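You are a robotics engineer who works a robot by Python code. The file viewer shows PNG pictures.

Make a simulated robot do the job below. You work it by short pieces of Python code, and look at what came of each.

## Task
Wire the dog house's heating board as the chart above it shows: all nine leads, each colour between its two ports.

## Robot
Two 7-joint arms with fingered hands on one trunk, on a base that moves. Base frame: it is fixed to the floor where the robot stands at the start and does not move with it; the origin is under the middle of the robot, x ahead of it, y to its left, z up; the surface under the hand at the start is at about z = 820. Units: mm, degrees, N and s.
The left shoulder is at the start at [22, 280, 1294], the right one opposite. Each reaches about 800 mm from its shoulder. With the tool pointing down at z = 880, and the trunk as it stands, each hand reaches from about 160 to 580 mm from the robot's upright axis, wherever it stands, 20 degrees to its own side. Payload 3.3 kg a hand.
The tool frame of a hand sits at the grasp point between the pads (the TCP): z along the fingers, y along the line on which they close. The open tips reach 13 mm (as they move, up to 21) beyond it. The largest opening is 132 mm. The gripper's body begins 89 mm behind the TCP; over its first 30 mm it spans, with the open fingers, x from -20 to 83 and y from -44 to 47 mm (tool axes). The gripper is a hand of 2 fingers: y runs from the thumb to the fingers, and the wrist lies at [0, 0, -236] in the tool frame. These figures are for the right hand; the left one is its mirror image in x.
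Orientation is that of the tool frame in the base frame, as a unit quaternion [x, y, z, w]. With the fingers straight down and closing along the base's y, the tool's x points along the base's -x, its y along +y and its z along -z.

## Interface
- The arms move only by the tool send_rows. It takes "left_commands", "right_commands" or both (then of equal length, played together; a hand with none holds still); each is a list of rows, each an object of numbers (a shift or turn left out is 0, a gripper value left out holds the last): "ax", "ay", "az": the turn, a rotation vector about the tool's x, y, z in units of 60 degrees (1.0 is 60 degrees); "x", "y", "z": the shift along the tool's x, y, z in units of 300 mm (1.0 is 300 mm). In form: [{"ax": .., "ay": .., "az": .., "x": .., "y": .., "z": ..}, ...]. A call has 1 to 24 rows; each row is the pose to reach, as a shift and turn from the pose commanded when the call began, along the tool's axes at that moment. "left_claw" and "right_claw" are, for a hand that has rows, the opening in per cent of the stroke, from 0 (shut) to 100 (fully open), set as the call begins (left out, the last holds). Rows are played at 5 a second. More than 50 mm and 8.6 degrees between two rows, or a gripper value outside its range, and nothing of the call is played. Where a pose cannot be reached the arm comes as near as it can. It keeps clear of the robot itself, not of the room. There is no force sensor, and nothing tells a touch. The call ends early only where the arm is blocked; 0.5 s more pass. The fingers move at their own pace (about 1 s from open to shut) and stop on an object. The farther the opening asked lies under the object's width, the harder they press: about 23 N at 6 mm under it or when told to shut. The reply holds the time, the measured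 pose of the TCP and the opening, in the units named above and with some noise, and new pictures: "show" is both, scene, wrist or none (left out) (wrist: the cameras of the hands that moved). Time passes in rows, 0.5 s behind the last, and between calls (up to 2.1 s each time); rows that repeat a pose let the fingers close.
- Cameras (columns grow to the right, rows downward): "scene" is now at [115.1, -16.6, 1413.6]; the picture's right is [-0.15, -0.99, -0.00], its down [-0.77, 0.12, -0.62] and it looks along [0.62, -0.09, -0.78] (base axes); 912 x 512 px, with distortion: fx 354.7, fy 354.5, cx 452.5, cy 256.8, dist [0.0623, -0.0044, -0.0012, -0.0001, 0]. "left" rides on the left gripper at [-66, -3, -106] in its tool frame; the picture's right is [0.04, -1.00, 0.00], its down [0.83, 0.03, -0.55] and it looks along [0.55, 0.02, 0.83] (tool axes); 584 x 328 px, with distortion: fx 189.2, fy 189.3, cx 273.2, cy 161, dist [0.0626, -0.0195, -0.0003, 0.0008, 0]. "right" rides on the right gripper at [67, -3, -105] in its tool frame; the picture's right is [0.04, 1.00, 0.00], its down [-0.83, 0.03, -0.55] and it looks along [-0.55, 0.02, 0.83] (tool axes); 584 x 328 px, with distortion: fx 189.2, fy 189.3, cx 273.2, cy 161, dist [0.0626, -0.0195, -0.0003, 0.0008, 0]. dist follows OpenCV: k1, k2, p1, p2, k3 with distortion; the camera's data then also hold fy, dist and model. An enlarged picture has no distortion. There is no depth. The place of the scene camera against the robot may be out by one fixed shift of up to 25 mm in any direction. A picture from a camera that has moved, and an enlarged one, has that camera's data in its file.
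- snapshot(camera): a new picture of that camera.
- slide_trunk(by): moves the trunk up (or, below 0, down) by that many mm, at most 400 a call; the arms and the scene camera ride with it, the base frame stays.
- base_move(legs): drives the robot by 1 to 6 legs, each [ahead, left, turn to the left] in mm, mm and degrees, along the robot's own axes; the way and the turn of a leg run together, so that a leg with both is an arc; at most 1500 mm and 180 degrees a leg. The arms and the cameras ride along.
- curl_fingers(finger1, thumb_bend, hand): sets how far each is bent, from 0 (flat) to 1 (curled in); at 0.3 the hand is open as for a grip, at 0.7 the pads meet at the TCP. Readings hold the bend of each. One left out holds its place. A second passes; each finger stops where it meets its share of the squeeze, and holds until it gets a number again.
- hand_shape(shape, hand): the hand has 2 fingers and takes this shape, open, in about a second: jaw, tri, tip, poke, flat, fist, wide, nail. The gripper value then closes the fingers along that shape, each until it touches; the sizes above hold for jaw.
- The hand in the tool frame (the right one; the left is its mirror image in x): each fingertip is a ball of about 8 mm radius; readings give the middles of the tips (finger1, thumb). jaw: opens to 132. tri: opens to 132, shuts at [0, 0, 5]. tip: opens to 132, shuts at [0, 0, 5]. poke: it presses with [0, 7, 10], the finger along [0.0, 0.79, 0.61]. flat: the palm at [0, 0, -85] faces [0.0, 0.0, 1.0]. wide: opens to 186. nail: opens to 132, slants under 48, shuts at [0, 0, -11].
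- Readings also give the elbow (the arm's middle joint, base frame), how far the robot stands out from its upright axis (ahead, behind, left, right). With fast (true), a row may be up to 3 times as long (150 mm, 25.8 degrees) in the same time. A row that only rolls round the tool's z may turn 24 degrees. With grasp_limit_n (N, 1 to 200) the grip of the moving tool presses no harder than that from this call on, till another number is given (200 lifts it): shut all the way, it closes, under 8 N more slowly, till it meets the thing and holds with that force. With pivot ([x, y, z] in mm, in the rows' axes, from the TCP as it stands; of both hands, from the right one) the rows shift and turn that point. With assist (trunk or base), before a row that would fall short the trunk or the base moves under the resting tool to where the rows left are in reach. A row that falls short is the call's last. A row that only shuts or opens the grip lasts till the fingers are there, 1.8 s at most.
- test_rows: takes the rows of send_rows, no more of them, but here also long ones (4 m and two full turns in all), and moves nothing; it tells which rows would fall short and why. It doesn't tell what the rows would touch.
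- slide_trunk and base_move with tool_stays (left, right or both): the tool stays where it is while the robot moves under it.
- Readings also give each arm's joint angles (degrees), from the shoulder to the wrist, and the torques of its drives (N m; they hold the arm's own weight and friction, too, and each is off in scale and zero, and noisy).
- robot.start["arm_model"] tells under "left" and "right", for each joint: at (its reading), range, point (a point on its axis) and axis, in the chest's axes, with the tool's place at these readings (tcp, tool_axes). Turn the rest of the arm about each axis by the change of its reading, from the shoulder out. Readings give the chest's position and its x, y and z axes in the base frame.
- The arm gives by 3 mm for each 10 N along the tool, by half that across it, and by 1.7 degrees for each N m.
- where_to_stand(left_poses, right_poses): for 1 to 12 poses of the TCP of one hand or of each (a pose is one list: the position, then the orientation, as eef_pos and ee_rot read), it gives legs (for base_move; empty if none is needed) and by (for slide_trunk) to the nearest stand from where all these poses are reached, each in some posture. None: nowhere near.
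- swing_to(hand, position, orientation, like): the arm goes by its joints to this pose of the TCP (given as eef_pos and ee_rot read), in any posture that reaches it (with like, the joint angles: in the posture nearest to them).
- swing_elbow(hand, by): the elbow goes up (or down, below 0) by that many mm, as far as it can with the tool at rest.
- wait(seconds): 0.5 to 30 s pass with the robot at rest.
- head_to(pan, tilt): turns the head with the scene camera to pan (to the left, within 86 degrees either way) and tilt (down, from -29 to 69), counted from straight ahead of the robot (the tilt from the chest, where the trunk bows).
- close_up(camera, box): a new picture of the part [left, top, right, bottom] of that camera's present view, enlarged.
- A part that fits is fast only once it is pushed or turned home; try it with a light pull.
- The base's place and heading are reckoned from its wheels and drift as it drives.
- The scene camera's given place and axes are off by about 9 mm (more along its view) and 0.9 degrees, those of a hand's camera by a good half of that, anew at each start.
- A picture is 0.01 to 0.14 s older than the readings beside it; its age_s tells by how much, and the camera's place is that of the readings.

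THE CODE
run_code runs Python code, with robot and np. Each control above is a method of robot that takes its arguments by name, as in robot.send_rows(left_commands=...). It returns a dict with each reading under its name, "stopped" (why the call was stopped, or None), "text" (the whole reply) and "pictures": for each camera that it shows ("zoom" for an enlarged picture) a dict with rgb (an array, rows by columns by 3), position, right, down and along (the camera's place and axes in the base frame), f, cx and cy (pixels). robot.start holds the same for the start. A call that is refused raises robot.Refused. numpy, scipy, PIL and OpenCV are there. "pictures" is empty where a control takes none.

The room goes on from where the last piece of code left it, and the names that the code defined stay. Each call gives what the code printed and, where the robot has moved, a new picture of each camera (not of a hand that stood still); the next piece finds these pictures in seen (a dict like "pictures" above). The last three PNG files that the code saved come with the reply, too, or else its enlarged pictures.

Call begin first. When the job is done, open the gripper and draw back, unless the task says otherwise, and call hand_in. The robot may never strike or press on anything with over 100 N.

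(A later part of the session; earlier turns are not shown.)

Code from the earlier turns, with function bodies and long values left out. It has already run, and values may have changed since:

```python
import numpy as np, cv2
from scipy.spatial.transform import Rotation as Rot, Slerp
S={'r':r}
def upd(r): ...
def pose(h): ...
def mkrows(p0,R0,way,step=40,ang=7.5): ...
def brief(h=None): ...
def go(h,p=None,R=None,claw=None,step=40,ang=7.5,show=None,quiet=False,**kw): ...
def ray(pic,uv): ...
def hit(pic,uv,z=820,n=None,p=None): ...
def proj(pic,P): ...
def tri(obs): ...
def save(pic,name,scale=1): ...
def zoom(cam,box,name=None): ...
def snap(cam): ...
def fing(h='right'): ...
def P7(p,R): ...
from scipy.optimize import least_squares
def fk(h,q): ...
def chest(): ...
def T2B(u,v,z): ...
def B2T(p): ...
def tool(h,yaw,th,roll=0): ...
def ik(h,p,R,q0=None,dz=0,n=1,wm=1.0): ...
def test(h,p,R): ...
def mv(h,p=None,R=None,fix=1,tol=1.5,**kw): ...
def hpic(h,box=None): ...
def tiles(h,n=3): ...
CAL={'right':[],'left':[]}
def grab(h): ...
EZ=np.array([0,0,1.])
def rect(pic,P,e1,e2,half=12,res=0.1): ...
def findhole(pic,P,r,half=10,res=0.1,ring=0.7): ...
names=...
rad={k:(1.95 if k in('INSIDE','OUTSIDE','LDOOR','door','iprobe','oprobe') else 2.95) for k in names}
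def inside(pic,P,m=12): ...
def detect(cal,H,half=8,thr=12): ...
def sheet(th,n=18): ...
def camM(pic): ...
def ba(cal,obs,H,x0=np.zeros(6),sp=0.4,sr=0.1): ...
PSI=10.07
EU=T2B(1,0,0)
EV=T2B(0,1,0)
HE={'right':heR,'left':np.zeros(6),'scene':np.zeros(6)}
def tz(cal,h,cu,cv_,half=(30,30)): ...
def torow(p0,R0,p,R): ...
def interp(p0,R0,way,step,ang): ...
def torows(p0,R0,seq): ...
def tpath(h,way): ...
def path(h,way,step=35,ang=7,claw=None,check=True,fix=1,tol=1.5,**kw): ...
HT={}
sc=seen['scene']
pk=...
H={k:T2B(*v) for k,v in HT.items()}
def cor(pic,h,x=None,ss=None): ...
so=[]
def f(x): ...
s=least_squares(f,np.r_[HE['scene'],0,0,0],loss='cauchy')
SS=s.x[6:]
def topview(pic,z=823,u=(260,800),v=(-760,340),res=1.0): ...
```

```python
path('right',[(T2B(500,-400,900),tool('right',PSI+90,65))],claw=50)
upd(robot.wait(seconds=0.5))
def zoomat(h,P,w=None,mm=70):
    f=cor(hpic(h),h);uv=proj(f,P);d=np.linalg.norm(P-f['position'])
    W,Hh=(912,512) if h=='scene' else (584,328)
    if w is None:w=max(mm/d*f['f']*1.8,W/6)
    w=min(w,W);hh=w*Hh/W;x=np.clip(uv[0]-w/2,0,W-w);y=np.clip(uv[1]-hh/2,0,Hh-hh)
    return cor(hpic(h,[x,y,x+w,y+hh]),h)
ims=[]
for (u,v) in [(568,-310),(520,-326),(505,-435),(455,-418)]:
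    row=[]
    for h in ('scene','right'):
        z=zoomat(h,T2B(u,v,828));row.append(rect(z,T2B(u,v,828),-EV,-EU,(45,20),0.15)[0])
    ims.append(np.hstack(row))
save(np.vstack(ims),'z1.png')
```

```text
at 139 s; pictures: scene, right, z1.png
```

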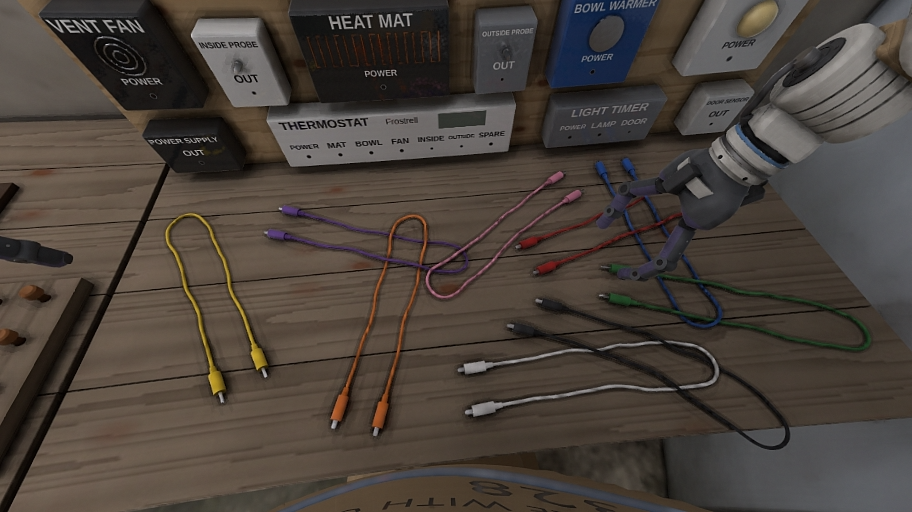

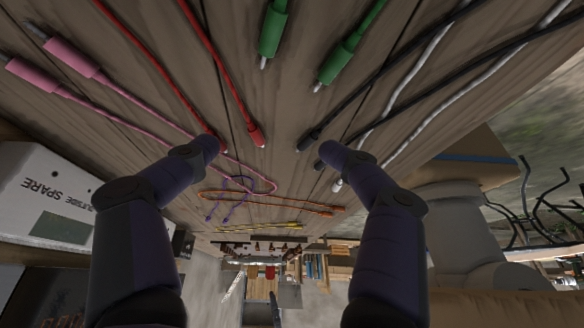

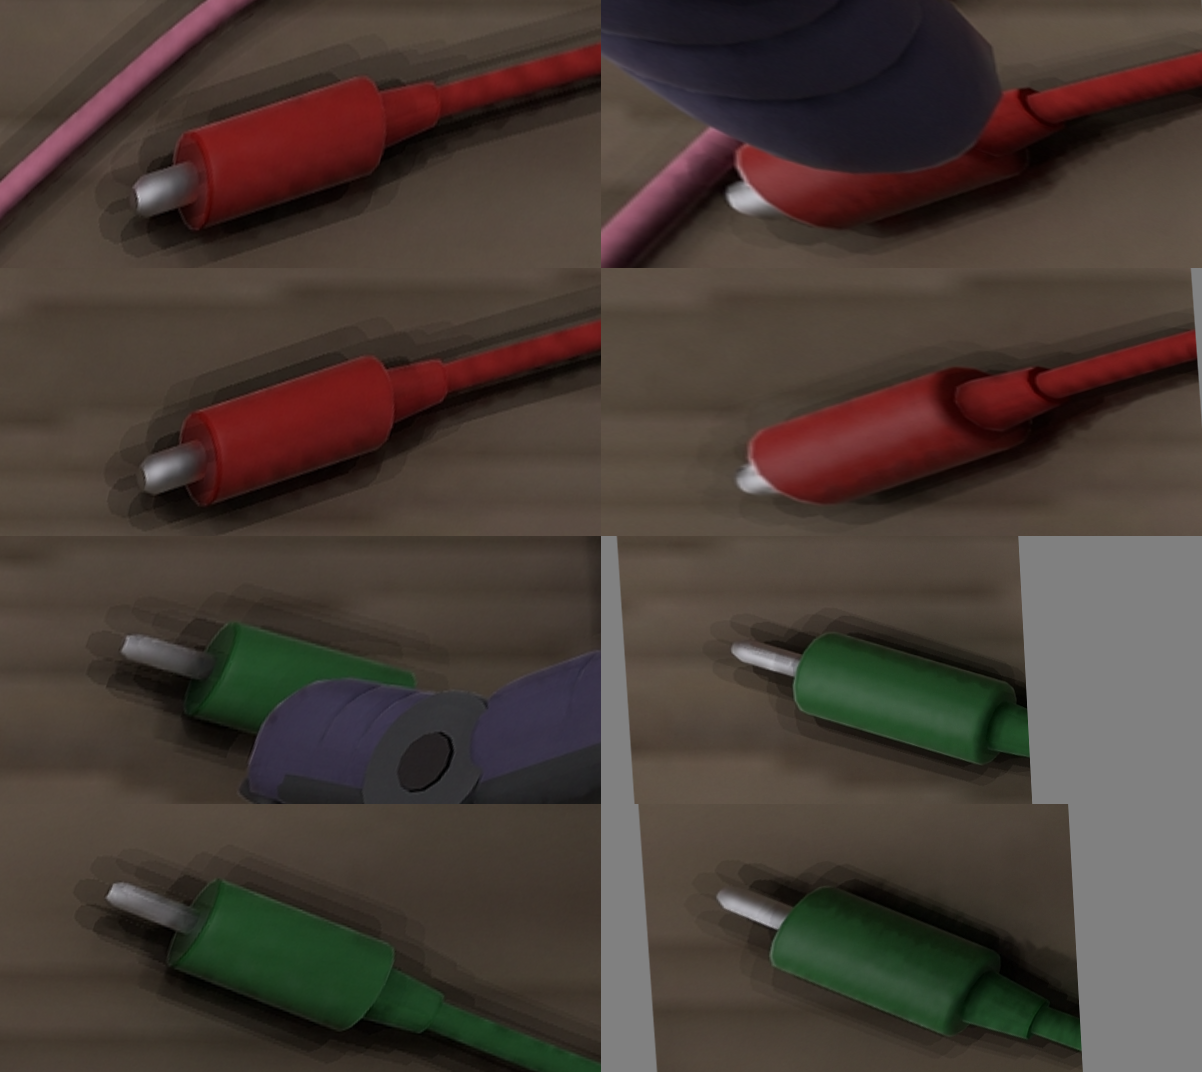

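```python
from scipy.ndimage import map_coordinates
JACK=('yellow','green','pink')
DIM={c:(dict(R=6.8,L=28.,rp=1.75,Lp=14.) if c in JACK else dict(R=6.8,L=28.,rp=2.75,Lp=9.5)) for c in ('red','blue','yellow','orange','purple','green','black','pink','white')}
def basis(a):
    a=a/np.linalg.norm(a);e1=np.cross(EZ,a)
    if np.linalg.norm(e1)<1e-3:e1=EV.copy()
    e1/=np.linalg.norm(e1);return a,e1,np.cross(a,e1)
def pj(pic,P):
    Q=np.atleast_2d(P)-pic['position'];z=Q@pic['along'];x=Q@pic['right']/z;y=Q@pic['down']/z
    if pic.get('dist') is not None:
        k1,k2,p1,p2,k3=pic['dist'];r2=x*x+y*y;c=1+k1*r2+k2*r2*r2+k3*r2**3
        x,y=x*c+2*p1*x*y+p2*(r2+2*x*x),y*c+p1*(r2+2*y*y)+2*p2*x*y
    return np.stack([x*pic['f']+pic['cx'],y*pic.get('fy',pic['f'])+pic['cy']],1)
def rings(D):
    # (s,r) pairs per part; origin = middle of the body
    h=D['L']/2;R=D['R']
    return [[(-h,R-.7),(-h+.7,R),(h-.7,R),(h,R-.7)],[(h,D['rp']),(h+D['Lp']-1.5,D['rp']),(h+D['Lp'],D['rp']-.7)],[(-h-9,3.1),(-h,4.0)]]
ANG=np.arange(48)*np.pi/24
def mpts(c,a,D):
    a,e1,e2=basis(a);n=np.cos(ANG)[:,None]*e1+np.sin(ANG)[:,None]*e2
    return [np.concatenate([c+s*a+r*n for s,r in part]) for part in rings(D)]
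def contour(pic,c,a,D,parts=(0,1,2),ds=0.7):
    M=mpts(c,a,D);U=[pj(pic,m) for m in M];Hh=[cv2.convexHull(u.astype(np.float32),returnPoints=False).ravel() for u in U]
    pxmm=pic['f']/((c-pic['position'])@pic['along']);out=[]
    for k in parts:
        hh=Hh[k];cen=U[k][hh].mean(0);poly=U[k][hh];seg=np.roll(poly,-1,0)-poly;ln=np.linalg.norm(seg,axis=1);cum=np.r_[0,np.cumsum(ln)]
        for t in np.arange(0,cum[-1],ds*pxmm):
            i=np.searchsorted(cum,t,side='right')-1;w=(t-cum[i])/ln[i];uv=poly[i]+w*seg[i];n=np.array([seg[i][1],-seg[i][0]])/ln[i]
            if n@(uv-cen)<0:n=-n
            if any(cv2.pointPolygonTest(U[j][Hh[j]].astype(np.float32),tuple(map(float,uv)),True)>-0.8*pxmm for j in range(3) if j!=k):continue
            out.append((k,hh[i],hh[(i+1)%len(hh)],w,uv,n))
    return out,pxmm
def occl(pic,uv,X,sph):
    # is the ray to X passing one of the spheres in front of / beside X
    if not sph:return False
    o=pic['position'];d=X-o;L=np.linalg.norm(d);d=d/L
    for cc,r in sph:
        t=(cc-o)@d
        if t<L+r*.5 and np.linalg.norm(cc-o-t*d)<r:return True
    return False
def fitplug(pics,c,a,D,free='',ranges=(3,2,1.2,0.8,0.6),sph=None,prior=None,zfix=None,parts=(0,1,2),verbose=True,name=None):
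    c=np.array(c,float);a=np.array(a,float);a/=np.linalg.norm(a);D=dict(D);c00,a00=c.copy(),a.copy()
    ims=[cv2.GaussianBlur(np.sqrt(p['rgb'].astype(np.float32))*16,(0,0),1.0) for p in pics]
    for rg in ranges:
        E=[]
        for ip,(pic,im) in enumerate(zip(pics,ims)):
            ct,pxmm=contour(pic,c,a,D,parts);M=mpts(c,a,D);hh,ww=im.shape[:2]
            ts=np.arange(-rg-.6,rg+.6,0.05)*pxmm;m=max(2,int(round(max(0.25,1.2/pxmm)/0.05)))
            for k,i,j,w,uv,n in ct:
                if not(3<uv[0]<ww-3 and 3<uv[1]<hh-3):continue
                if occl(pic,uv,M[k][i]*(1-w)+M[k][j]*w,sph):continue
                q=uv+ts[:,None]*n;pr=np.stack([map_coordinates(im[...,ch],[q[:,1],q[:,0]],order=1,mode='nearest') for ch in range(3)],1)
                d=pr[2*m:]-pr[:-2*m];dm=d.mean(1,keepdims=True);g=np.sqrt((dm[:,0]**2)*0.5+((d-dm)**2).sum(1)*2);tt=ts[m:-m]
                gw=g*np.exp(-.5*(tt/pxmm/(rg*1.0))**2);b=np.argmax(gw)
                if g[b]<5 or b in(0,len(g)-1):continue
                lo,hi=max(b-m,0),b+m+1;wg=np.clip(g[lo:hi]-.7*g[b],0,None);t=(tt[lo:hi]*wg).sum()/wg.sum()
                E.append((ip,k,i,j,w,uv+t*n,n,pxmm,min(g[b],25)/25))
        a0,e1,e2=basis(a)
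        def unp(x):
            D2=dict(D)
            for q,kk in enumerate(free.split()):D2[kk]=D[kk]+x[5+q]
            aa=a0+np.radians(x[3])*e1+np.radians(x[4])*e2;return c+x[:3],aa/np.linalg.norm(aa),D2
        IP=np.array([e[0] for e in E]);offs=np.r_[0,np.cumsum([len(m) for m in mpts(c,a,D)])]
        I=np.array([offs[e[1]]+e[2] for e in E]);J=np.array([offs[e[1]]+e[3] for e in E]);Wt=np.array([e[4] for e in E])[:,None]
        Q=np.array([e[5] for e in E]);N=np.array([e[6] for e in E]);Sc=np.array([np.sqrt(e[8])/e[7] for e in E])
        def f(x):
            cc,aa,D2=unp(x);M=np.concatenate(mpts(cc,aa,D2));r=np.zeros(len(E))
            for ip,pic in enumerate(pics):
                U=pj(pic,M);s=IP==ip;r[s]=((U[I[s]]*(1-Wt[s])+U[J[s]]*Wt[s]-Q[s])*N[s]).sum(1)*Sc[s]
            r=r/0.25;rho=max(rg/0.25/3,0.8);r=np.sign(r)*rho*np.sqrt(np.log1p((r/rho)**2))
            ex=[(cc-c00)/10,(aa-a00)*3,x[5:]/2]
            if zfix is not None:ex.append([(cc[2]-zfix)/0.05,aa[2]/0.005])
            if prior is not None:ex.append(prior(cc,aa))
            return np.concatenate([r]+[np.atleast_1d(e) for e in ex])
        s=least_squares(f,np.zeros(5+len(free.split())),diff_step=None,x_scale=1,max_nfev=20);c,a,D=unp(s.x)
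    r=s.fun[:len(E)]*0.25
    if verbose:print('fit c',B2T(c),'yaw %.1f pitch %.1f'%(np.degrees(np.arctan2(a[1],a[0]))-PSI,np.degrees(np.arcsin(a[2]))),{k:round(float(D[k]),2) for k in free.split()},'n',len(E),'inl %.2f'%np.mean(abs(r)<0.2))
    return c,a,D
def overlay(pic,c,a,D,sph=None,marks=(),size=(584,328)):
    im=pic['rgb'].copy();ct,_=contour(pic,c,a,D);M=mpts(c,a,D)
    for k,i,j,w,uv,n in ct:
        if occl(pic,uv,M[k][i]*(1-w)+M[k][j]*w,sph):continue
        cv2.circle(im,tuple(np.round(uv*16).astype(int).tolist()),12,(0,255,255),-1,cv2.LINE_AA,4)
    for P in marks:
        uv=pj(pic,P)[0];cv2.drawMarker(im,tuple(np.round(uv).astype(int).tolist()),(255,255,0),cv2.MARKER_CROSS,9,1)
    return cv2.resize(im,size,interpolation=cv2.INTER_AREA) if im.shape[1]!=size[0] else im
def adir(yaw,pitch=0):
    y=np.radians(yaw+PSI);p=np.radians(pitch);return np.array([np.cos(y)*np.cos(p),np.sin(y)*np.cos(p),np.sin(p)])
rows=[]
for col,(u,v,yaw) in [('red',(518,-324,107)),('green',(452,-415,67))]:
    ps=[zoomat(h,T2B(u,v,828)) for h in ('scene','right')]
    c,a_,D=fitplug(ps,T2B(u,v,827),adir(yaw),DIM[col],free='R L Lp rp')
    rows.append(np.hstack([overlay(p,c,a_,D) for p in ps]))
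save(np.vstack(rows),'z1.png')
```

```text
fit c [ 515.6  -323.81  827.74] yaw 105.5 pitch -6.5 {'R': 6.39, 'L': 27.55, 'Lp': 6.86, 'rp': 2.72} n 228 inl 0.67
Traceback (most recent call last):
  File "code30", line 94, in <module>
    rows.append(np.hstack([overlay(p,c,a_,D) for p in ps]))
                ~~~~~~~~~^^^^^^^^^^^^^^^^^^^^^^^^^^^^^^^^^
ValueError: all the input array dimensions except for the concatenation axis must match exactly, but along dimension 0, the array at index 0 has size 328 and the array at index 1 has size 327
at 139 s; pictures: 578_zoom.png, 580_zoom.png
```

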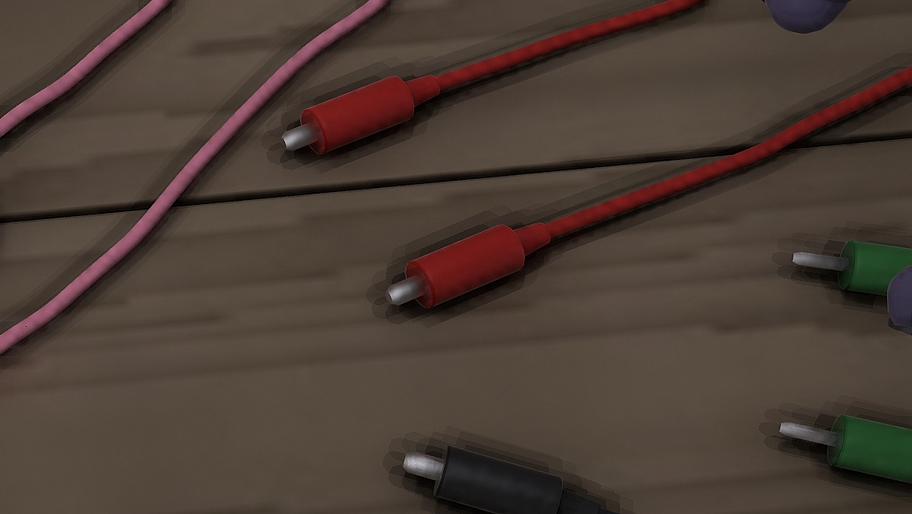

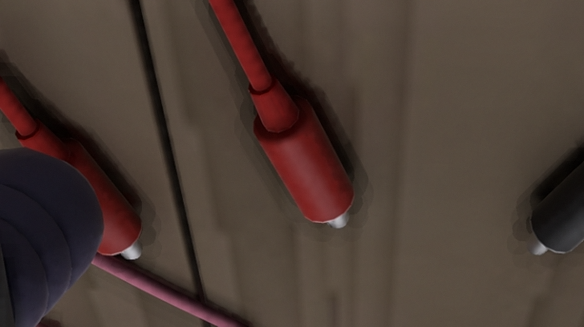

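```python
_ov=overlay
def overlay(pic,c,a,D,sph=None,marks=(),size=(584,328)):
    im=_ov(pic,c,a,D,sph,marks,size);return cv2.resize(im,size) if im.shape[:2]!=size[::-1] else im
def crop(pic,c,a,D,sph=None,mm=32,out=260,marks=()):
    im=_ov(pic,c,a,D,sph,marks,pic['rgb'].shape[1::-1]);uv=pj(pic,c)[0];r=mm*pic['f']/((c-pic['position'])@pic['along'])
    s=out/2/r;return cv2.warpAffine(im,np.array([[s,0,out/2-s*uv[0]],[0,s,out/2-s*uv[1]]]),(out,out),flags=cv2.INTER_LINEAR)
PL={'red':[(566,-308,107),(516,-324,106)],'green':[(452,-415,67)],'black':[(457,-318,62),(422,-270,62)],'white':[(378,-193,90),(327,-196,93)],'orange':[(348,-19,165),(333,-69,165)],'yellow':[(400,138,-152),(425,92,-152)],'purple':[(680,86,68),(630,102,68)],'pink':[(708,-393,-55),(661,-412,-55)],'blue':[(719,-480,0),(720,-531,0)]}
th=[];PF={}
for col,l in PL.items():
    for i,(u,v,yaw) in enumerate(l):
        p=zoomat('scene',T2B(u,v,827));print(col,end=' ')
        c,a_,D=fitplug([p],T2B(u,v,826.5),adir(yaw),dict(DIM[col],R=6.5),ranges=(4,3,2,1.2,.8,.6),free='R L Lp rp',zfix=826.5);th.append(crop(p,c,a_,D));PF[col,i]=(c,a_)
save(sheet(th,6),'z1.png')
for col,i in (('pink',0),('pink',1),('blue',0)):
    c,a_=PF[col,i];ps=[]
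    for cc in CAL['right']:
        ts=[cor(t,'right') for t in cc['tiles']];ts=[t for t in ts if inside(t,c,40)]
        if ts and proj(cc['full'],c)[1]<125:ps.append(ts[0])
    print(col,len(ps),end=' ');fitplug(ps,c,a_,dict(DIM[col],R=6.5),free='R L')
```

```text
red fit c [ 566.03 -307.34  826.5 ] yaw 107.8 pitch -0.0 {'R': 6.37, 'L': 28.44, 'Lp': 7.55, 'rp': 2.73} n 139 inl 0.94
red fit c [ 516.43 -324.42  826.5 ] yaw 108.3 pitch -0.0 {'R': 6.4, 'L': 28.42, 'Lp': 7.36, 'rp': 2.73} n 134 inl 0.92
green fit c [ 452.92 -415.76  826.5 ] yaw 69.1 pitch -0.0 {'R': 6.42, 'L': 28.31, 'Lp': 13.01, 'rp': 1.7} n 167 inl 0.96
black fit c [ 454.29 -317.23  826.5 ] yaw 66.2 pitch -0.0 {'R': 6.3, 'L': 27.53, 'Lp': 9.49, 'rp': 2.23} n 155 inl 0.96
black fit c [ 422.12 -268.54  826.5 ] yaw 69.3 pitch -0.0 {'R': 6.31, 'L': 27.81, 'Lp': 9.23, 'rp': 2.33} n 154 inl 0.91
white fit c [ 377.13 -192.98  826.5 ] yaw 93.1 pitch -0.0 {'R': 6.46, 'L': 28.15, 'Lp': 8.78, 'rp': 2.66} n 152 inl 0.95
white fit c [ 326.31 -196.69  826.5 ] yaw 95.1 pitch -0.0 {'R': 6.38, 'L': 28.83, 'Lp': 8.78, 'rp': 2.68} n 155 inl 0.94
orange fit c [348.22 -19.85 826.5 ] yaw 163.8 pitch -0.0 {'R': 6.46, 'L': 28.32, 'Lp': 9.4, 'rp': 2.63} n 169 inl 0.93
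orange fit c [334.29 -69.55 826.5 ] yaw 163.7 pitch -0.0 {'R': 6.45, 'L': 28.31, 'Lp': 9.39, 'rp': 2.63} n 166 inl 0.95
yellow fit c [398.39 135.58 826.5 ] yaw -152.4 pitch -0.1 {'R': 6.49, 'L': 24.13, 'Lp': 16.64, 'rp': 1.72} n 149 inl 0.87
yellow fit c [422.77  89.93 826.5 ] yaw -152.4 pitch -0.1 {'R': 6.45, 'L': 23.58, 'Lp': 14.92, 'rp': 1.68} n 138 inl 0.87
purple fit c [675.32  81.66 826.5 ] yaw 68.2 pitch -0.0 {'R': 6.36, 'L': 27.28, 'Lp': 8.01, 'rp': 2.71} n 135 inl 0.93
purple fit c [626.8   97.39 826.5 ] yaw 70.5 pitch -0.0 {'R': 6.4, 'L': 27.1, 'Lp': 8.71, 'rp': 1.8} n 135 inl 0.92
pink fit c [ 702.67 -388.46  826.5 ] yaw -58.9 pitch 0.0 {'R': 6.45, 'L': 28.71, 'Lp': 12.87, 'rp': 1.65} n 135 inl 0.99
pink fit c [ 658.41 -413.09  826.5 ] yaw -61.9 pitch 0.0 {'R': 6.44, 'L': 42.04, 'Lp': 4.89, 'rp': -3.65} n 125 inl 0.93
blue fit c [ 713.95 -477.58  826.5 ] yaw 1.7 pitch 0.0 {'R': 6.34, 'L': 28.54, 'Lp': 8.45, 'rp': -0.89} n 120 inl 0.97
blue fit c [ 716.2  -528.86  826.5 ] yaw 3.4 pitch -0.0 {'R': 6.29, 'L': 28.23, 'Lp': 7.6, 'rp': 2.46} n 121 inl 0.97
pink 6 fit c [ 702.57 -388.45  826.68] yaw -58.6 pitch -0.9 {'R': 6.41, 'L': 27.81} n 956 inl 0.84
pink 7 fit c [ 655.58 -410.84  828.06] yaw -62.1 pitch 0.0 {'R': 6.43, 'L': 31.06} n 900 inl 0.62
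blue 7 fit c [ 713.51 -477.73  827.02] yaw 1.8 pitch -0.4 {'R': 6.46, 'L': 27.78} n 843 inl 0.65
at 139 s; pictures: z1.png
```

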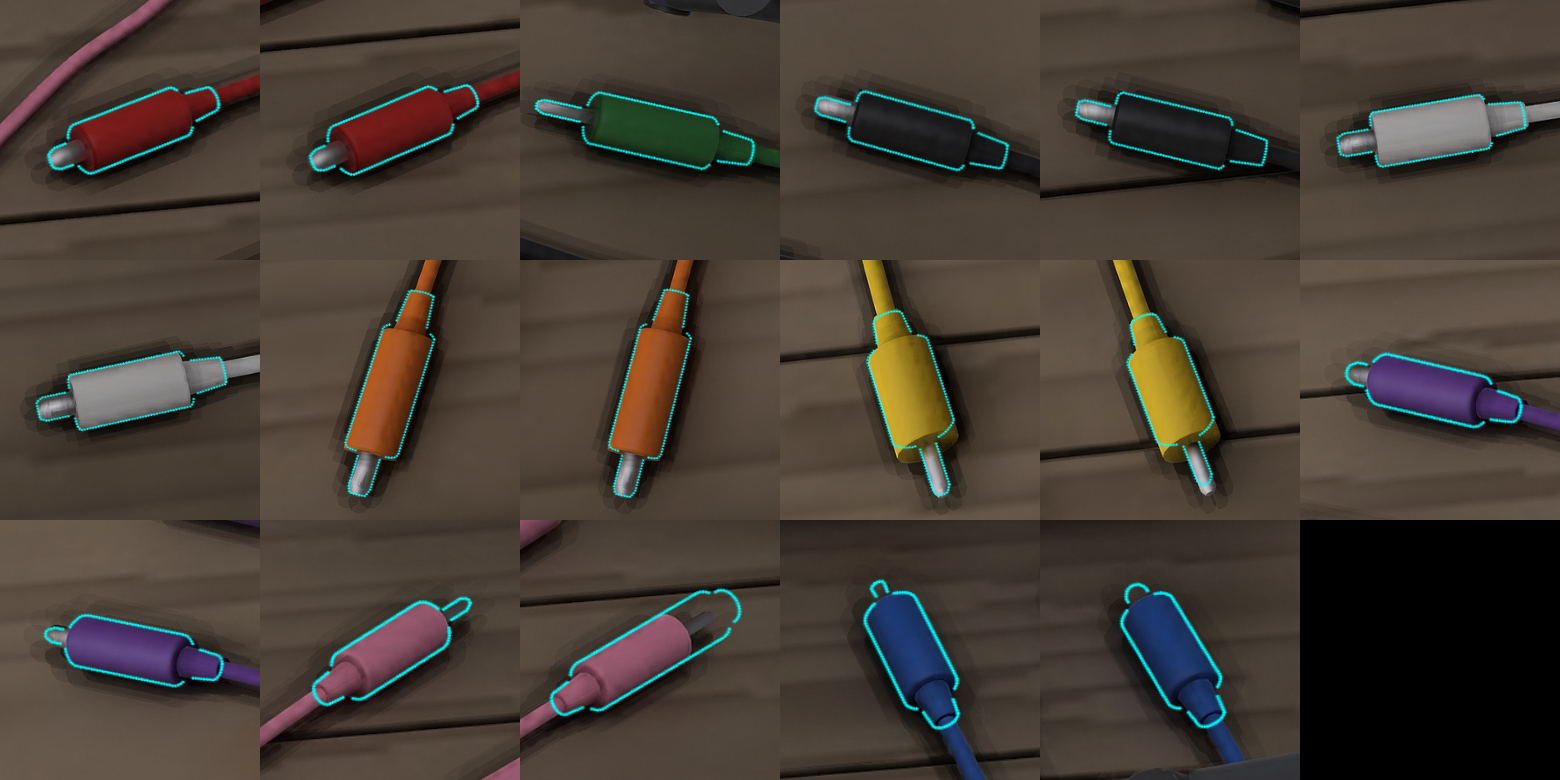

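```python
for c_ in DIM: DIM[c_].update(R=6.47,L=28.,Lp=13.7 if c_ in JACK else 9.3,rp=1.72 if c_ in JACK else 2.7)
def baseT():
    x,y,hd=S['r']['robot x, y, heading'];t=B2T([x,y,0]);return t[0],t[1],hd-PSI
print(baseT())
def ikb(h,p,R,b,**kw):
    u0,v0,h0=baseT();Rz=Rot.from_euler('z',h0-b[2],degrees=True)
    p2=Rz.apply(np.array(p)-T2B(b[0],b[1],0))+T2B(u0,v0,0)
    o=ik(h,p2,Rz*R,**kw);return o[0],o[1],o[2],B2T(Rz.inv().apply(o[3]-T2B(u0,v0,0))+T2B(b[0],b[1],0))
qn=[110,30,-118,90,-58,-10,65]
for b in [(140,-130,0),(140,-130,20),(130,-130,35),(140,-60,10),(140,-230,0),(130,-200,-20)]:
    print('base',b)
    for h,vs in (('right',(-682,-531,-275,-222,-168,-114,-60,-6,47)),('left',(-222,-168,-114,-60,-6,47,222))):
        s=''
        for v in vs:
            o=ikb(h,T2B(745,v,865),tool(h,PSI,62),b,q0=qn);s+=' %d:e%.0f/m%.0f'%(v,o[0],o[1])
        print('  ',h,s)
```

```text
(np.float64(140.41163867734053), np.float64(-129.54683216483517), -1.17)
base (140, -130, 0)
   right  -682:e0/m5 -531:e0/m29 -275:e0/m23 -222:e0/m18 -168:e2/m0 -114:e7/m0 -60:e38/m0 -6:e72/m0 47:e107/m0
   left  -222:e58/m0 -168:e25/m0 -114:e18/m0 -60:e0/m6 -6:e0/m22 47:e0/m23 222:e0/m28
base (140, -130, 20)
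   right  -682:e0/m34 -531:e0/m29 -275:e0/m20 -222:e0/m20 -168:e0/m19 -114:e0/m18 -60:e0/m15 -6:e9/m0 47:e17/m0
   left  -222:e149/m0 -168:e119/m0 -114:e90/m0 -60:e65/m0 -6:e43/m0 47:e40/m0 222:e28/m0
base (130, -130, 35)
   right  -682:e0/m38 -531:e0/m41 -275:e0/m16 -222:e0/m16 -168:e0/m16 -114:e0/m16 -60:e0/m16 -6:e0/m15 47:e0/m14
   left  -222:e218/m0 -168:e190/m0 -114:e164/m0 -60:e141/m0 -6:e122/m0 47:e108/m0 222:e96/m0
base (140, -60, 10)
   right  -682:e1/m0 -531:e0/m30 -275:e0/m24 -222:e0/m23 -168:e0/m22 -114:e0/m20 -60:e0/m17 -6:e9/m0 47:e15/m0
   left  -222:e149/m0 -168:e114/m0 -114:e82/m0 -60:e52/m0 -6:e24/m0 47:e20/m0 222:e0/m22
base (140, -230, 0)
   right  -682:e0/m32 -531:e0/m27 -275:e0/m0 -222:e3/m0 -168:e34/m0 -114:e67/m0 -60:e102/m0 -6:e139/m0 47:e177/m0
   left  -222:e0/m0 -168:e0/m3 -114:e0/m21 -60:e0/m23 -6:e0/m25 47:e0/m27 222:e0/m30
base (130, -200, -20)
   right  -682:e57/m0 -531:e31/m0 -275:e64/m0 -222:e88/m0 -168:e115/m0 -114:e145/m0 -60:e177/m0 -6:e211/m0 47:e246/m0
   left  -222:e0/m18 -168:e0/m19 -114:e0/m20 -60:e0/m20 -6:e0/m21 47:e0/m23 222:e0/m30
at 139 s; pictures: none, as the robot has not moved
```

```python
c9=cor(CAL['right'][9]['full'],'right');ims=[]
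for cal,h,idx,k in ((CAL['right'],'right',9,'iprobe'),(CAL['left'],'left',9,'oprobe'),(CAL['right'],'right',1,'lamp'),(CAL['right'],'right',6,'warmer')):
    P=T2B(740,HT[k][1],1025);ts=[cor(t,h) for t in cal[idx]['tiles']];ts=[t for t in ts if inside(t,P,30)] or [cor(cal[idx]['full'],h)]
    im=np.ascontiguousarray(rect(ts[0],P,EU,-EZ,(50,50),0.25)[0])
    for u in range(700,790,10):cv2.line(im,(int((u-690)*4),0),(int((u-690)*4),12 if u%50 else 30),(0,255,255),1)
    ims.append(im)
save(np.hstack(ims),'z1.png')
p,R=pose('right');f=cor(hpic('scene'),'scene');M=R.as_matrix()
im=np.ascontiguousarray(rect(f,p+M[:,2]*-130,M[:,0],M[:,2],(130,170),0.4)[0])
for x in range(-100,101,20):
    for z in range(-280,41,20):cv2.circle(im,(int((x+130)/.4),int((z+300)/.4)),2 if x else 3,(0,255,255),-1)
save(im,'z2.png');print(M.T@(f['position']-p))
```

```text
[-396.72  245.03 -261.23]
at 139 s; pictures: z1.png, z2.png
```

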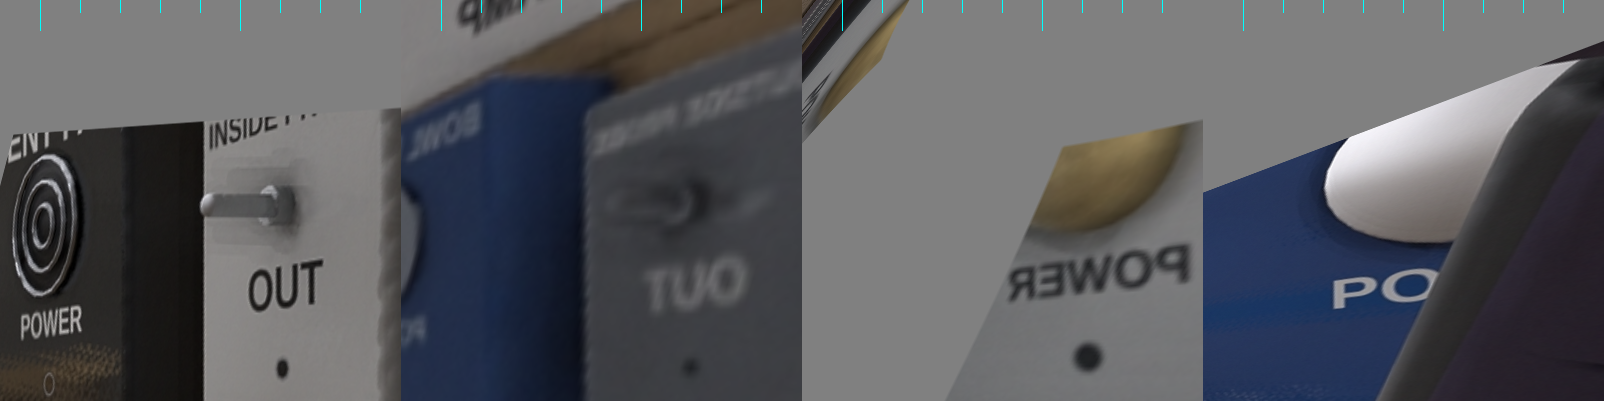

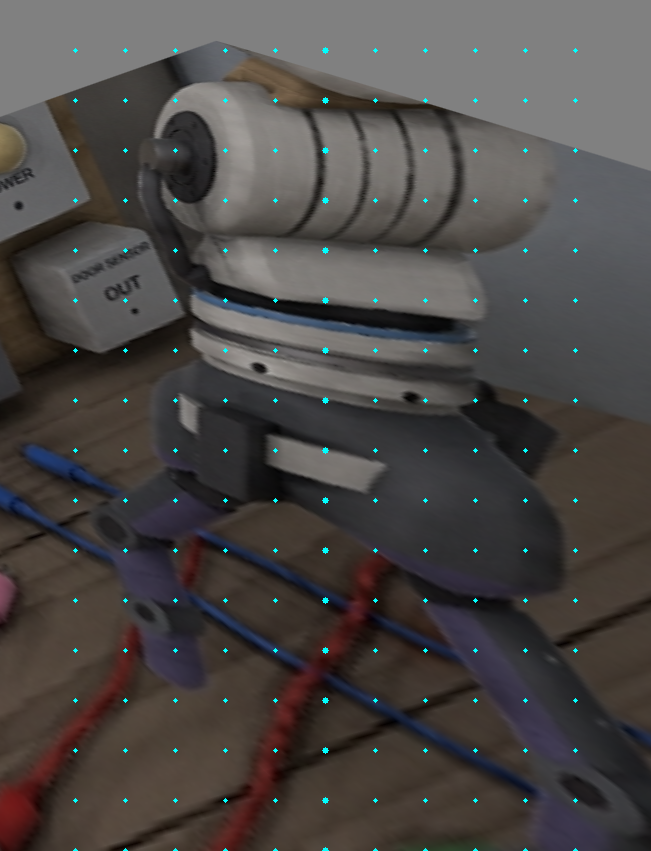

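```python
ZP=826.5;TH=66
def fsph(h,m=1.5):
    p,R=pose(h);out=[]
    for t in S['r'][h+'_fingertips']:
        t=np.array(t,float);t[0]=0;sg=np.sign(t[1])
        for s,r in ((0,8),(.33,8.5),(.66,9),(1,12),(1.6,11),(2.2,13)):out.append((p+R.apply(t+s*np.array([0,sg*17,-13.])),r+m))
    return out
def yawof(a):return np.degrees(np.arctan2(a[1],a[0]))-PSI
def gpose(h,c,a,th=None,roll=0,along=0,zb=828.3,dyaw=0):
    R=tool(h,PSI+yawof(a)+dyaw,th or TH,roll);b=np.array(c)+along*a;b[2]=zb
    return b-5*R.apply([0,0,1]),R
def lookplug(h,col,c,a,zfix=None,ranges=(3,2,1.2,.8,.6),mm=45,**kw):
    p=zoomat(h,c,mm=mm);sph=fsph(h) if h!='scene' else fsph('left')+fsph('right')
    c,a,_=fitplug([p],c,a,DIM[col],zfix=zfix,sph=sph,ranges=ranges,**kw)
    return c,a,overlay(p,c,a,DIM[col],sph),p
c,a_=PF['blue',0];h='right'
p,R=gpose(h,c,a_)
path(h,[(T2B(600,-450,930),tool(h,PSI+30,TH)),(p+[0,0,60]-20*a_,R),(p+[0,0,25],R)],claw=22)
upd(robot.wait(seconds=0.5));fing()
c,a_,im,pic=lookplug(h,'blue',c,a_,ZP);save(im,'z1.png');brief(h)
```

```text
jaw w 29.3 tips [[0.0, 21.6, 5.4], [0.3, -22.2, 5.6]] bend [0.61, 0.61]
fit c [ 713.98 -478.36  826.5 ] yaw 1.7 pitch -0.0 {} n 111 inl 0.92
right pos [783.9, -348.5, 857.1] rot [-0.099, 0.974, 0.019, 0.204] w 29.3 J [97.8, 35.0, -118.3, 71.5, -48.7, -1.8, 36.9] elb [502.2, -478.3, 1208.1]
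t 143.3 stopped None chest [170.3, -97.1, 1193.6] xyh [160.9, -103.0, 8.9]
at 143 s; pictures: scene, right, z1.png
```

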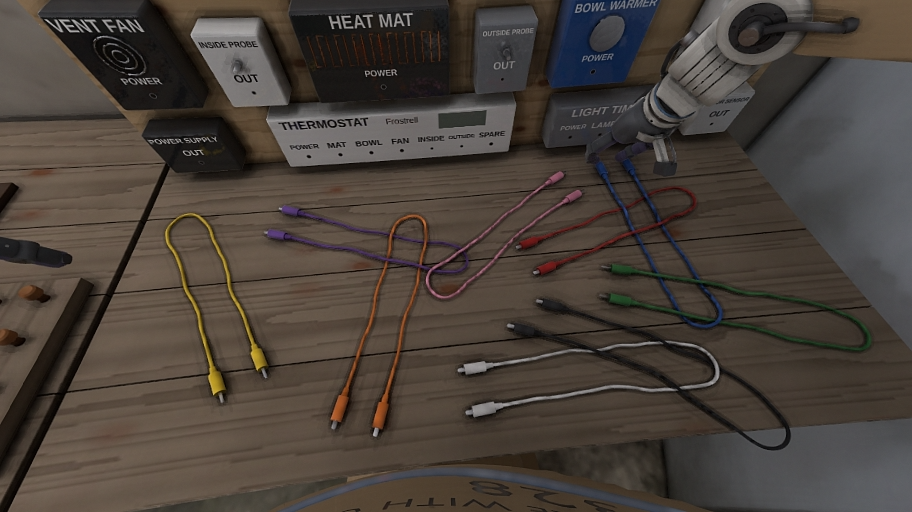

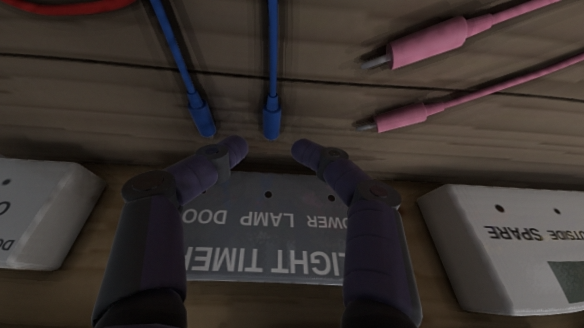

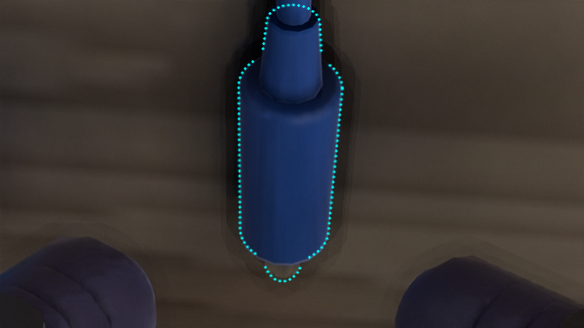

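```python
def rel(h,d=(0,0,0),rot=None,about=None,n=1,hold=0,**kw):
    p0,R0=pose(h);d=np.array(d,float);rot=Rot.identity() if rot is None else rot;about=p0 if about is None else np.array(about)
    seq=[]
    for i in range(1,n+1):
        ri=Rot.from_rotvec(rot.as_rotvec()*i/n);seq.append((about+ri.apply(p0-about)+d*i/n,ri*R0))
    seq+=[seq[-1]]*hold
    r=upd(robot.send_rows(**{h+'_commands':torows(p0,R0,seq)},**kw))
    if r['stopped']:print('STOPPED',r['stopped'])
    return r
def grip(h,claw,hold=3,**kw): return rel(h,hold=hold,**{h+'_claw':claw},**kw)
def intool(h,c,a):
    p,R=pose(h);return R.inv().apply(c-p),R.inv().apply(a)
def fromtool(h,ct,at):
    p,R=pose(h);return p+R.apply(ct),R.apply(at)
p,R=gpose(h,c,a_,zb=828.5)
path(h,[(p+[0,0,4],R)],step=10,tol=0.8)
rel(h,p-pose(h)[0],n=2,hold=1);print(pose(h)[0]-p)
c,a_,im1,pic=lookplug(h,'blue',c,a_,ZP);print(intool(h,c,a_));fing()
grip(h,0,hold=4);fing();print(pose(h)[0]-p)
c,a_,im2,pic=lookplug(h,'blue',c,a_,ZP);ct,at=intool(h,c,a_);print(ct,at)
rel(h,[0,0,25],n=4,hold=1);fing()
c,a_,im3,pic=lookplug(h,'blue',*fromtool(h,ct,at));print(intool(h,c,a_))
save(np.vstack([im1,im2,im3]),'z1.png')
zoomat('scene',c,name=None) if False else save(zoomat('scene',c),'z2.png')
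```

```text
[-2.13 -0.13  2.33]
fit c [ 712.35 -479.78  826.5 ] yaw 1.8 pitch 0.1 {} n 94 inl 0.91
(array([ 1.38, -1.7 ,  9.13]), array([-0.91,  0.01,  0.41]))
jaw w 29.6 tips [[0.0, 21.6, 5.4], [-0.3, -23.4, 4.2]] bend [0.61, 0.61]
jaw w 8.0 tips [[0.2, 9.0, 4.2], [0.1, -11.9, 4.2]] bend [0.7, 0.67]
[-0.93 -0.63  1.53]
fit c [ 712.5  -478.86  826.5 ] yaw 2.2 pitch 0.0 {} n 45 inl 0.82
[ 1.88 -0.03  8.04] [-0.91  0.01  0.41]
jaw w 0.0 tips [[0.1, 4.1, 4.8], [0.5, -7.5, 3.9]] bend [0.72, 0.7]
fit c [ 725.04 -485.62  836.76] yaw -18.6 pitch 19.6 {} n 36 inl 0.42
(array([-4.49, -5.73, 25.05]), array([-0.94, -0.32,  0.06]))
at 149 s; pictures: scene, right, z1.png, z2.png
```

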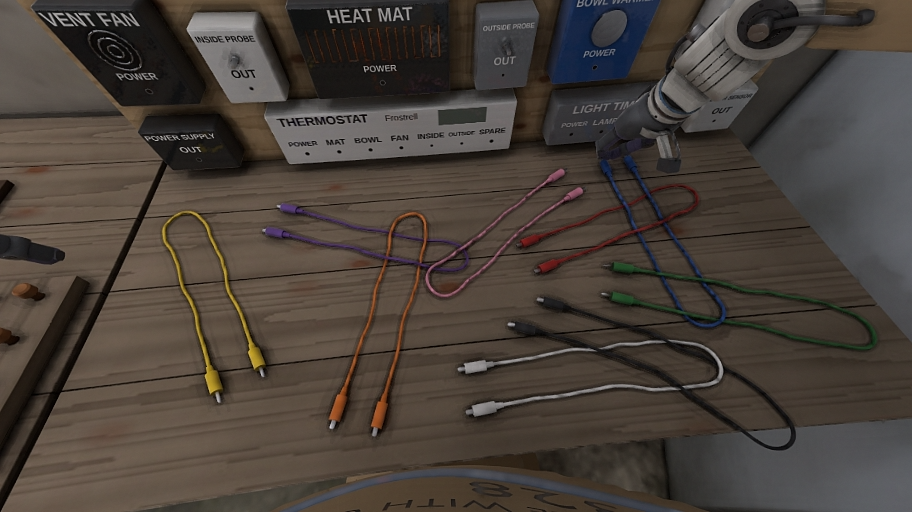

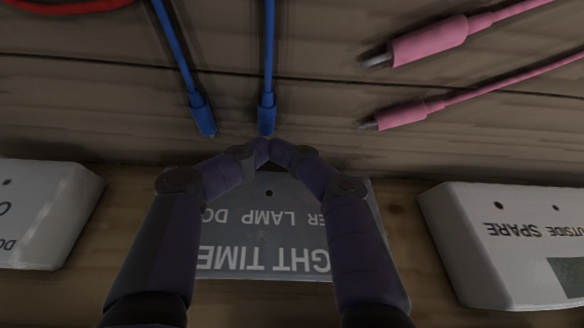

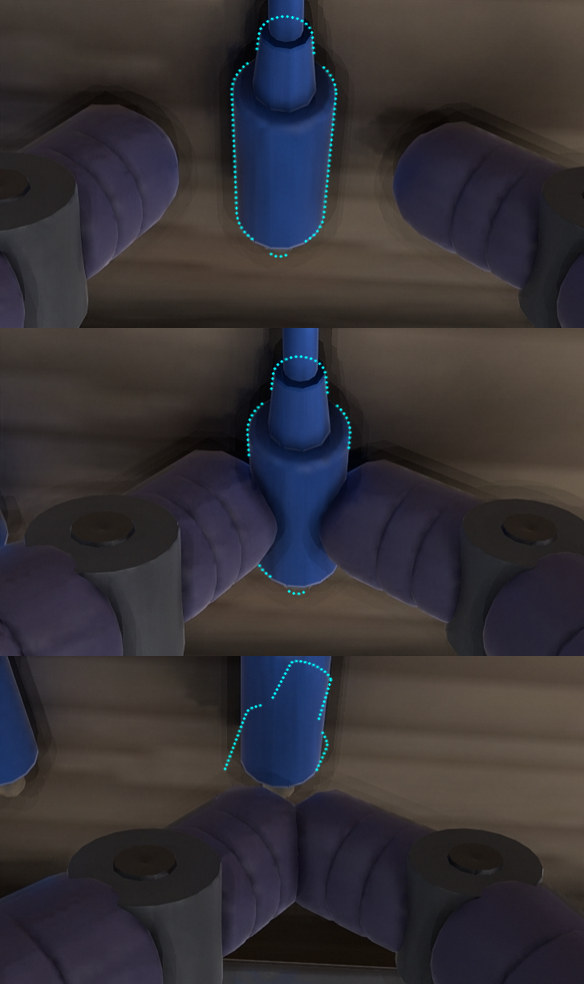

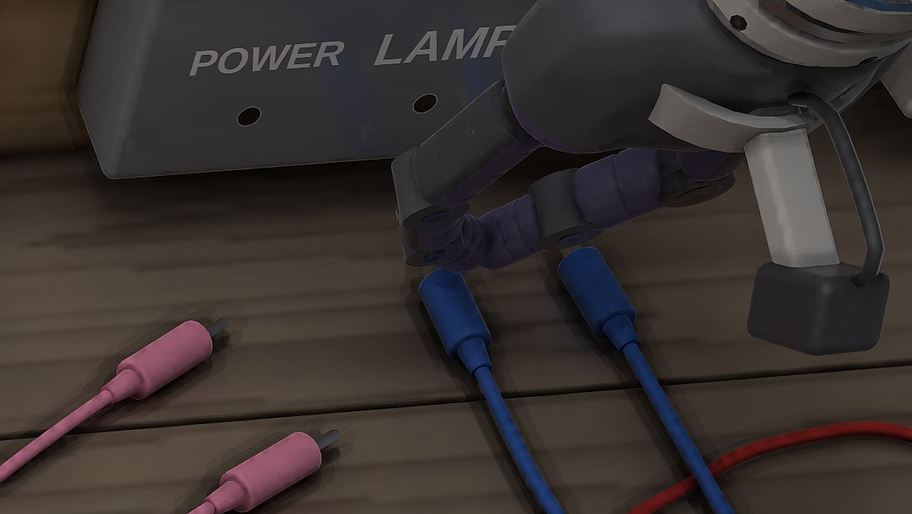

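```python
grip(h,22,hold=4);fing()
c,a_,im,pic=lookplug(h,'blue',PF['blue',0][0],PF['blue',0][1],ZP)
p,R=gpose(h,c,a_,zb=834)
path(h,[(p,R)],step=6,tol=0.8)
def ballz(h):
    p,R=pose(h);return [round((p+R.apply(t))[2],1) for t in S['r'][h+'_fingertips']]
for i in range(9):
    r=rel(h,[0,0,-1],hold=2);print(i,B2T(pose(h)[0]),ballz(h),r[h+'_joint torques'],r['chest position'],r['chest axes'][0][2],r[h+'_fingertips'])
    if i in (0,8):
        c,a_,im,pic=lookplug(h,'blue',c,a_,ZP);print(intool(h,c,a_));save(im,'z%d.png'%i)
```

```text
jaw w 29.3 tips [[-0.5, 21.7, 4.9], [-0.5, -23.0, 3.7]] bend [0.61, 0.61]
fit c [ 711.89 -482.36  826.51] yaw -0.0 pitch 0.0 {} n 106 inl 0.98
0 [ 710.04 -481.57  838.6 ] [np.float64(834.3), np.float64(835.4)] [18.54, -1.06, 3.83, -1.58, 0.58, -0.26, 0.06] [170.7, -98.8, 1186.5] -0.0313 [[-0.5, 21.7, 4.9], [-0.5, -23.0, 3.7]]
fit c [ 713.08 -482.5   826.52] yaw -0.0 pitch 0.1 {} n 99 inl 0.81
(array([ 2.09, -0.9 , 12.29]), array([-0.92,  0.01,  0.4 ]))
1 [ 710.96 -481.53  837.2 ] [np.float64(832.9), np.float64(834.0)] [19.02, -0.76, 3.9, -1.49, 0.57, -0.28, 0.09] [170.7, -98.8, 1186.5] -0.0313 [[-0.5, 21.7, 4.9], [-0.5, -23.0, 3.7]]
2 [ 711.62 -482.36  835.6 ] [np.float64(831.3), np.float64(832.4)] [18.23, -1.25, 3.9, -2.14, 0.62, -0.23, 0.07] [170.7, -98.8, 1186.5] -0.0313 [[-0.5, 21.7, 4.9], [-0.5, -23.0, 3.7]]
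3 [ 710.89 -481.32  835.9 ] [np.float64(831.6), np.float64(832.7)] [18.34, -1.15, 3.88, -1.98, 0.57, -0.2, 0.1] [170.7, -98.8, 1186.5] -0.0313 [[-0.5, 21.7, 4.9], [-0.5, -23.0, 3.7]]
4 [ 711.06 -480.94  835.6 ] [np.float64(831.3), np.float64(832.4)] [17.12, -1.41, 3.45, -1.5, 0.39, -0.01, 0.09] [170.3, -98.7, 1186.6] -0.0309 [[-0.5, 21.7, 4.9], [-0.5, -23.0, 3.7]]
5 [ 710.67 -480.87  836.1 ] [np.float64(830.2), np.float64(831.6)] [15.36, -0.81, 3.08, -1.63, 0.16, 0.14, 0.06] [170.2, -98.6, 1186.6] -0.0309 [[0.8, 22.7, 6.1], [0.1, -23.2, 4.9]]
6 [ 710.38 -481.93  834.2 ] [np.float64(829.3), np.float64(829.7)] [15.31, -1.23, 2.75, -0.53, -0.27, 0.35, 0.13] [170.3, -98.5, 1186.6] -0.031 [[0.4, 22.2, 5.2], [0.1, -23.2, 4.9]]
7 [ 709.09 -481.2   832.1 ] [np.float64(830.5), np.float64(831.7)] [16.14, -1.29, 3.38, -0.86, 0.4, 0.21, 0.12] [170.4, -98.9, 1186.5] -0.0311 [[0.7, 9.2, 1.4], [-0.1, -13.8, 0.5]]
8 [ 710.59 -479.03  834.5 ] [np.float64(830.2), np.float64(830.6)] [12.56, -0.22, 1.66, -1.81, -0.61, -0.1, 0.07] [168.8, -98.0, 1186.7] -0.0301 [[-0.1, 24.2, 4.8], [-0.1, -24.1, 4.3]]
fit c [ 711.24 -481.28  826.51] yaw 1.3 pitch 0.1 {} n 97 inl 0.89
(array([ 2.66, -2.26,  7.56]), array([-0.91,  0.03,  0.41]))
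at 160 s; pictures: scene, right, z0.png, z8.png
```

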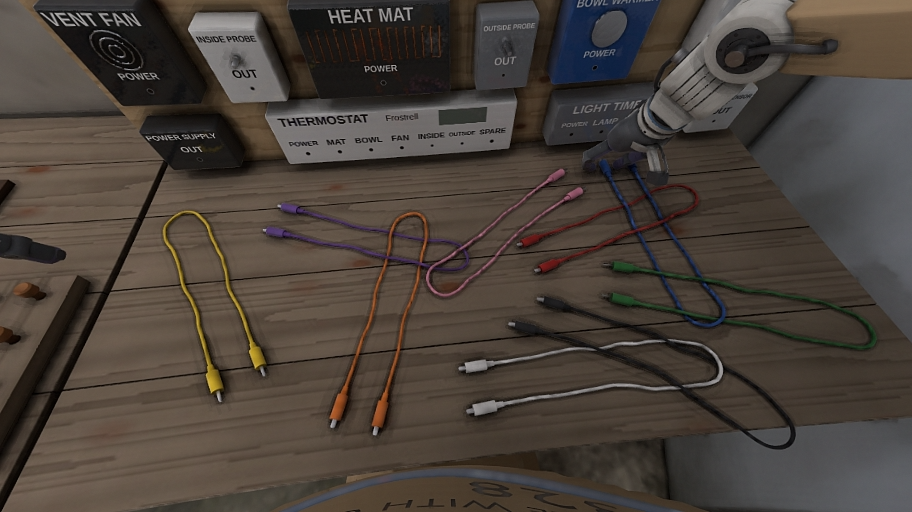

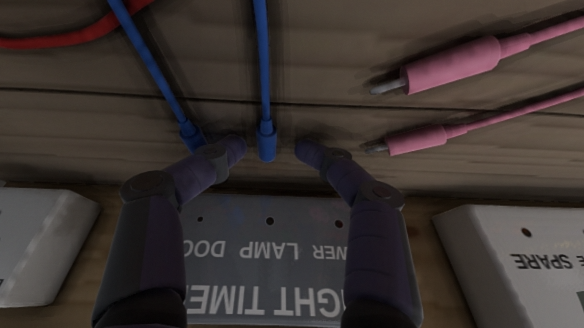

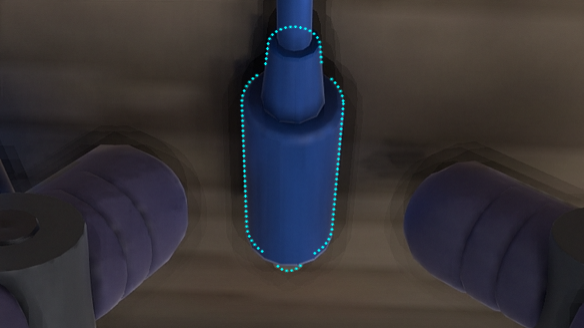

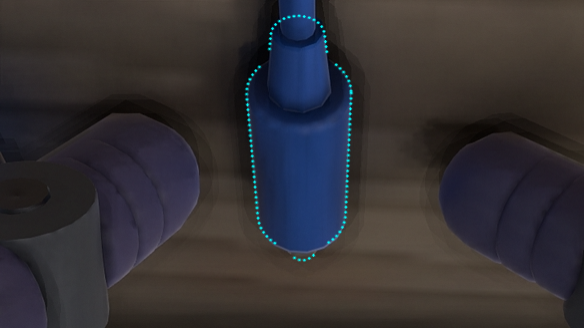

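```python
rel(h,[0,0,40],n=3)
p,R=gpose(h,T2B(715,-280,ZP),adir(0),zb=834)
path(h,[(p+[0,0,40],R),(p,R)],step=20,tol=0.8)
for i in range(9):
    r=rel(h,[0,0,-1],hold=2);print(i,B2T(pose(h)[0]),ballz(h),r[h+'_joint torques'],r['chest position'],r['chest axes'][0][2],r[h+'_fingertips'])
save(zoomat('scene',p,mm=40),'z1.png');save(zoomat(h,p,mm=45),'z2.png')
rel(h,[0,0,40],n=3);
```

```text
0 [ 713.76 -279.3   835.9 ] [np.float64(831.0), np.float64(831.7)] [19.93, -0.38, 3.53, -1.63, 0.37, -0.33, 0.08] [169.2, -96.4, 1192.4] -0.0296 [[0.1, 22.9, 5.3], [0.0, -23.4, 4.6]]
1 [ 712.91 -280.07  835.3 ] [np.float64(830.4), np.float64(831.1)] [18.41, -1.05, 3.29, -1.33, 0.26, 0.01, 0.08] [169.1, -96.5, 1192.4] -0.0295 [[0.1, 22.9, 5.3], [0.0, -23.4, 4.6]]
2 [ 712.93 -279.97  835.2 ] [np.float64(830.3), np.float64(831.0)] [17.53, -0.91, 3.11, -1.54, 0.38, 0.02, 0.06] [168.7, -96.5, 1192.4] -0.0292 [[0.1, 22.9, 5.3], [0.0, -23.4, 4.6]]
3 [ 712.99 -280.18  835.1 ] [np.float64(830.8), np.float64(830.9)] [16.34, -0.13, 2.54, -1.35, -0.01, 0.09, 0.05] [169.4, -95.5, 1193.1] -0.0289 [[-0.5, 21.6, 4.9], [0.0, -23.4, 4.6]]
4 [ 713.07 -280.3   835.  ] [np.float64(830.9), np.float64(830.8)] [15.0, -0.14, 2.14, -1.34, -0.17, 0.15, 0.07] [169.0, -95.5, 1193.1] -0.0286 [[0.1, 22.4, 4.4], [0.0, -23.4, 4.6]]
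5 [ 713.06 -280.4   834.9 ] [np.float64(830.8), np.float64(830.7)] [13.71, -0.46, 1.8, -1.23, -0.28, 0.23, 0.07] [167.9, -97.4, 1191.0] -0.0283 [[0.1, 22.4, 4.4], [0.0, -23.4, 4.6]]
6 [ 713.16 -280.42  834.8 ] [np.float64(830.7), np.float64(830.6)] [12.43, 0.19, 1.54, -0.85, -0.27, 0.17, 0.08] [167.5, -97.4, 1191.1] -0.028 [[0.1, 22.4, 4.4], [0.0, -23.4, 4.6]]
7 [ 713.12 -280.61  834.8 ] [np.float64(830.8), np.float64(830.6)] [11.24, 0.53, 1.01, -0.7, -0.74, 0.36, 0.03] [168.2, -97.5, 1194.3] -0.0278 [[0.1, 22.4, 4.4], [-0.6, -22.2, 4.8]]
8 [ 713.07 -280.3   834.9 ] [np.float64(830.9), np.float64(830.3)] [9.98, -0.22, 0.58, -1.16, -0.75, 0.51, 0.09] [167.7, -97.5, 1194.3] -0.0274 [[0.1, 22.4, 4.4], [0.4, -23.7, 4.8]]
at 173 s; pictures: scene, right, z1.png, z2.png
```

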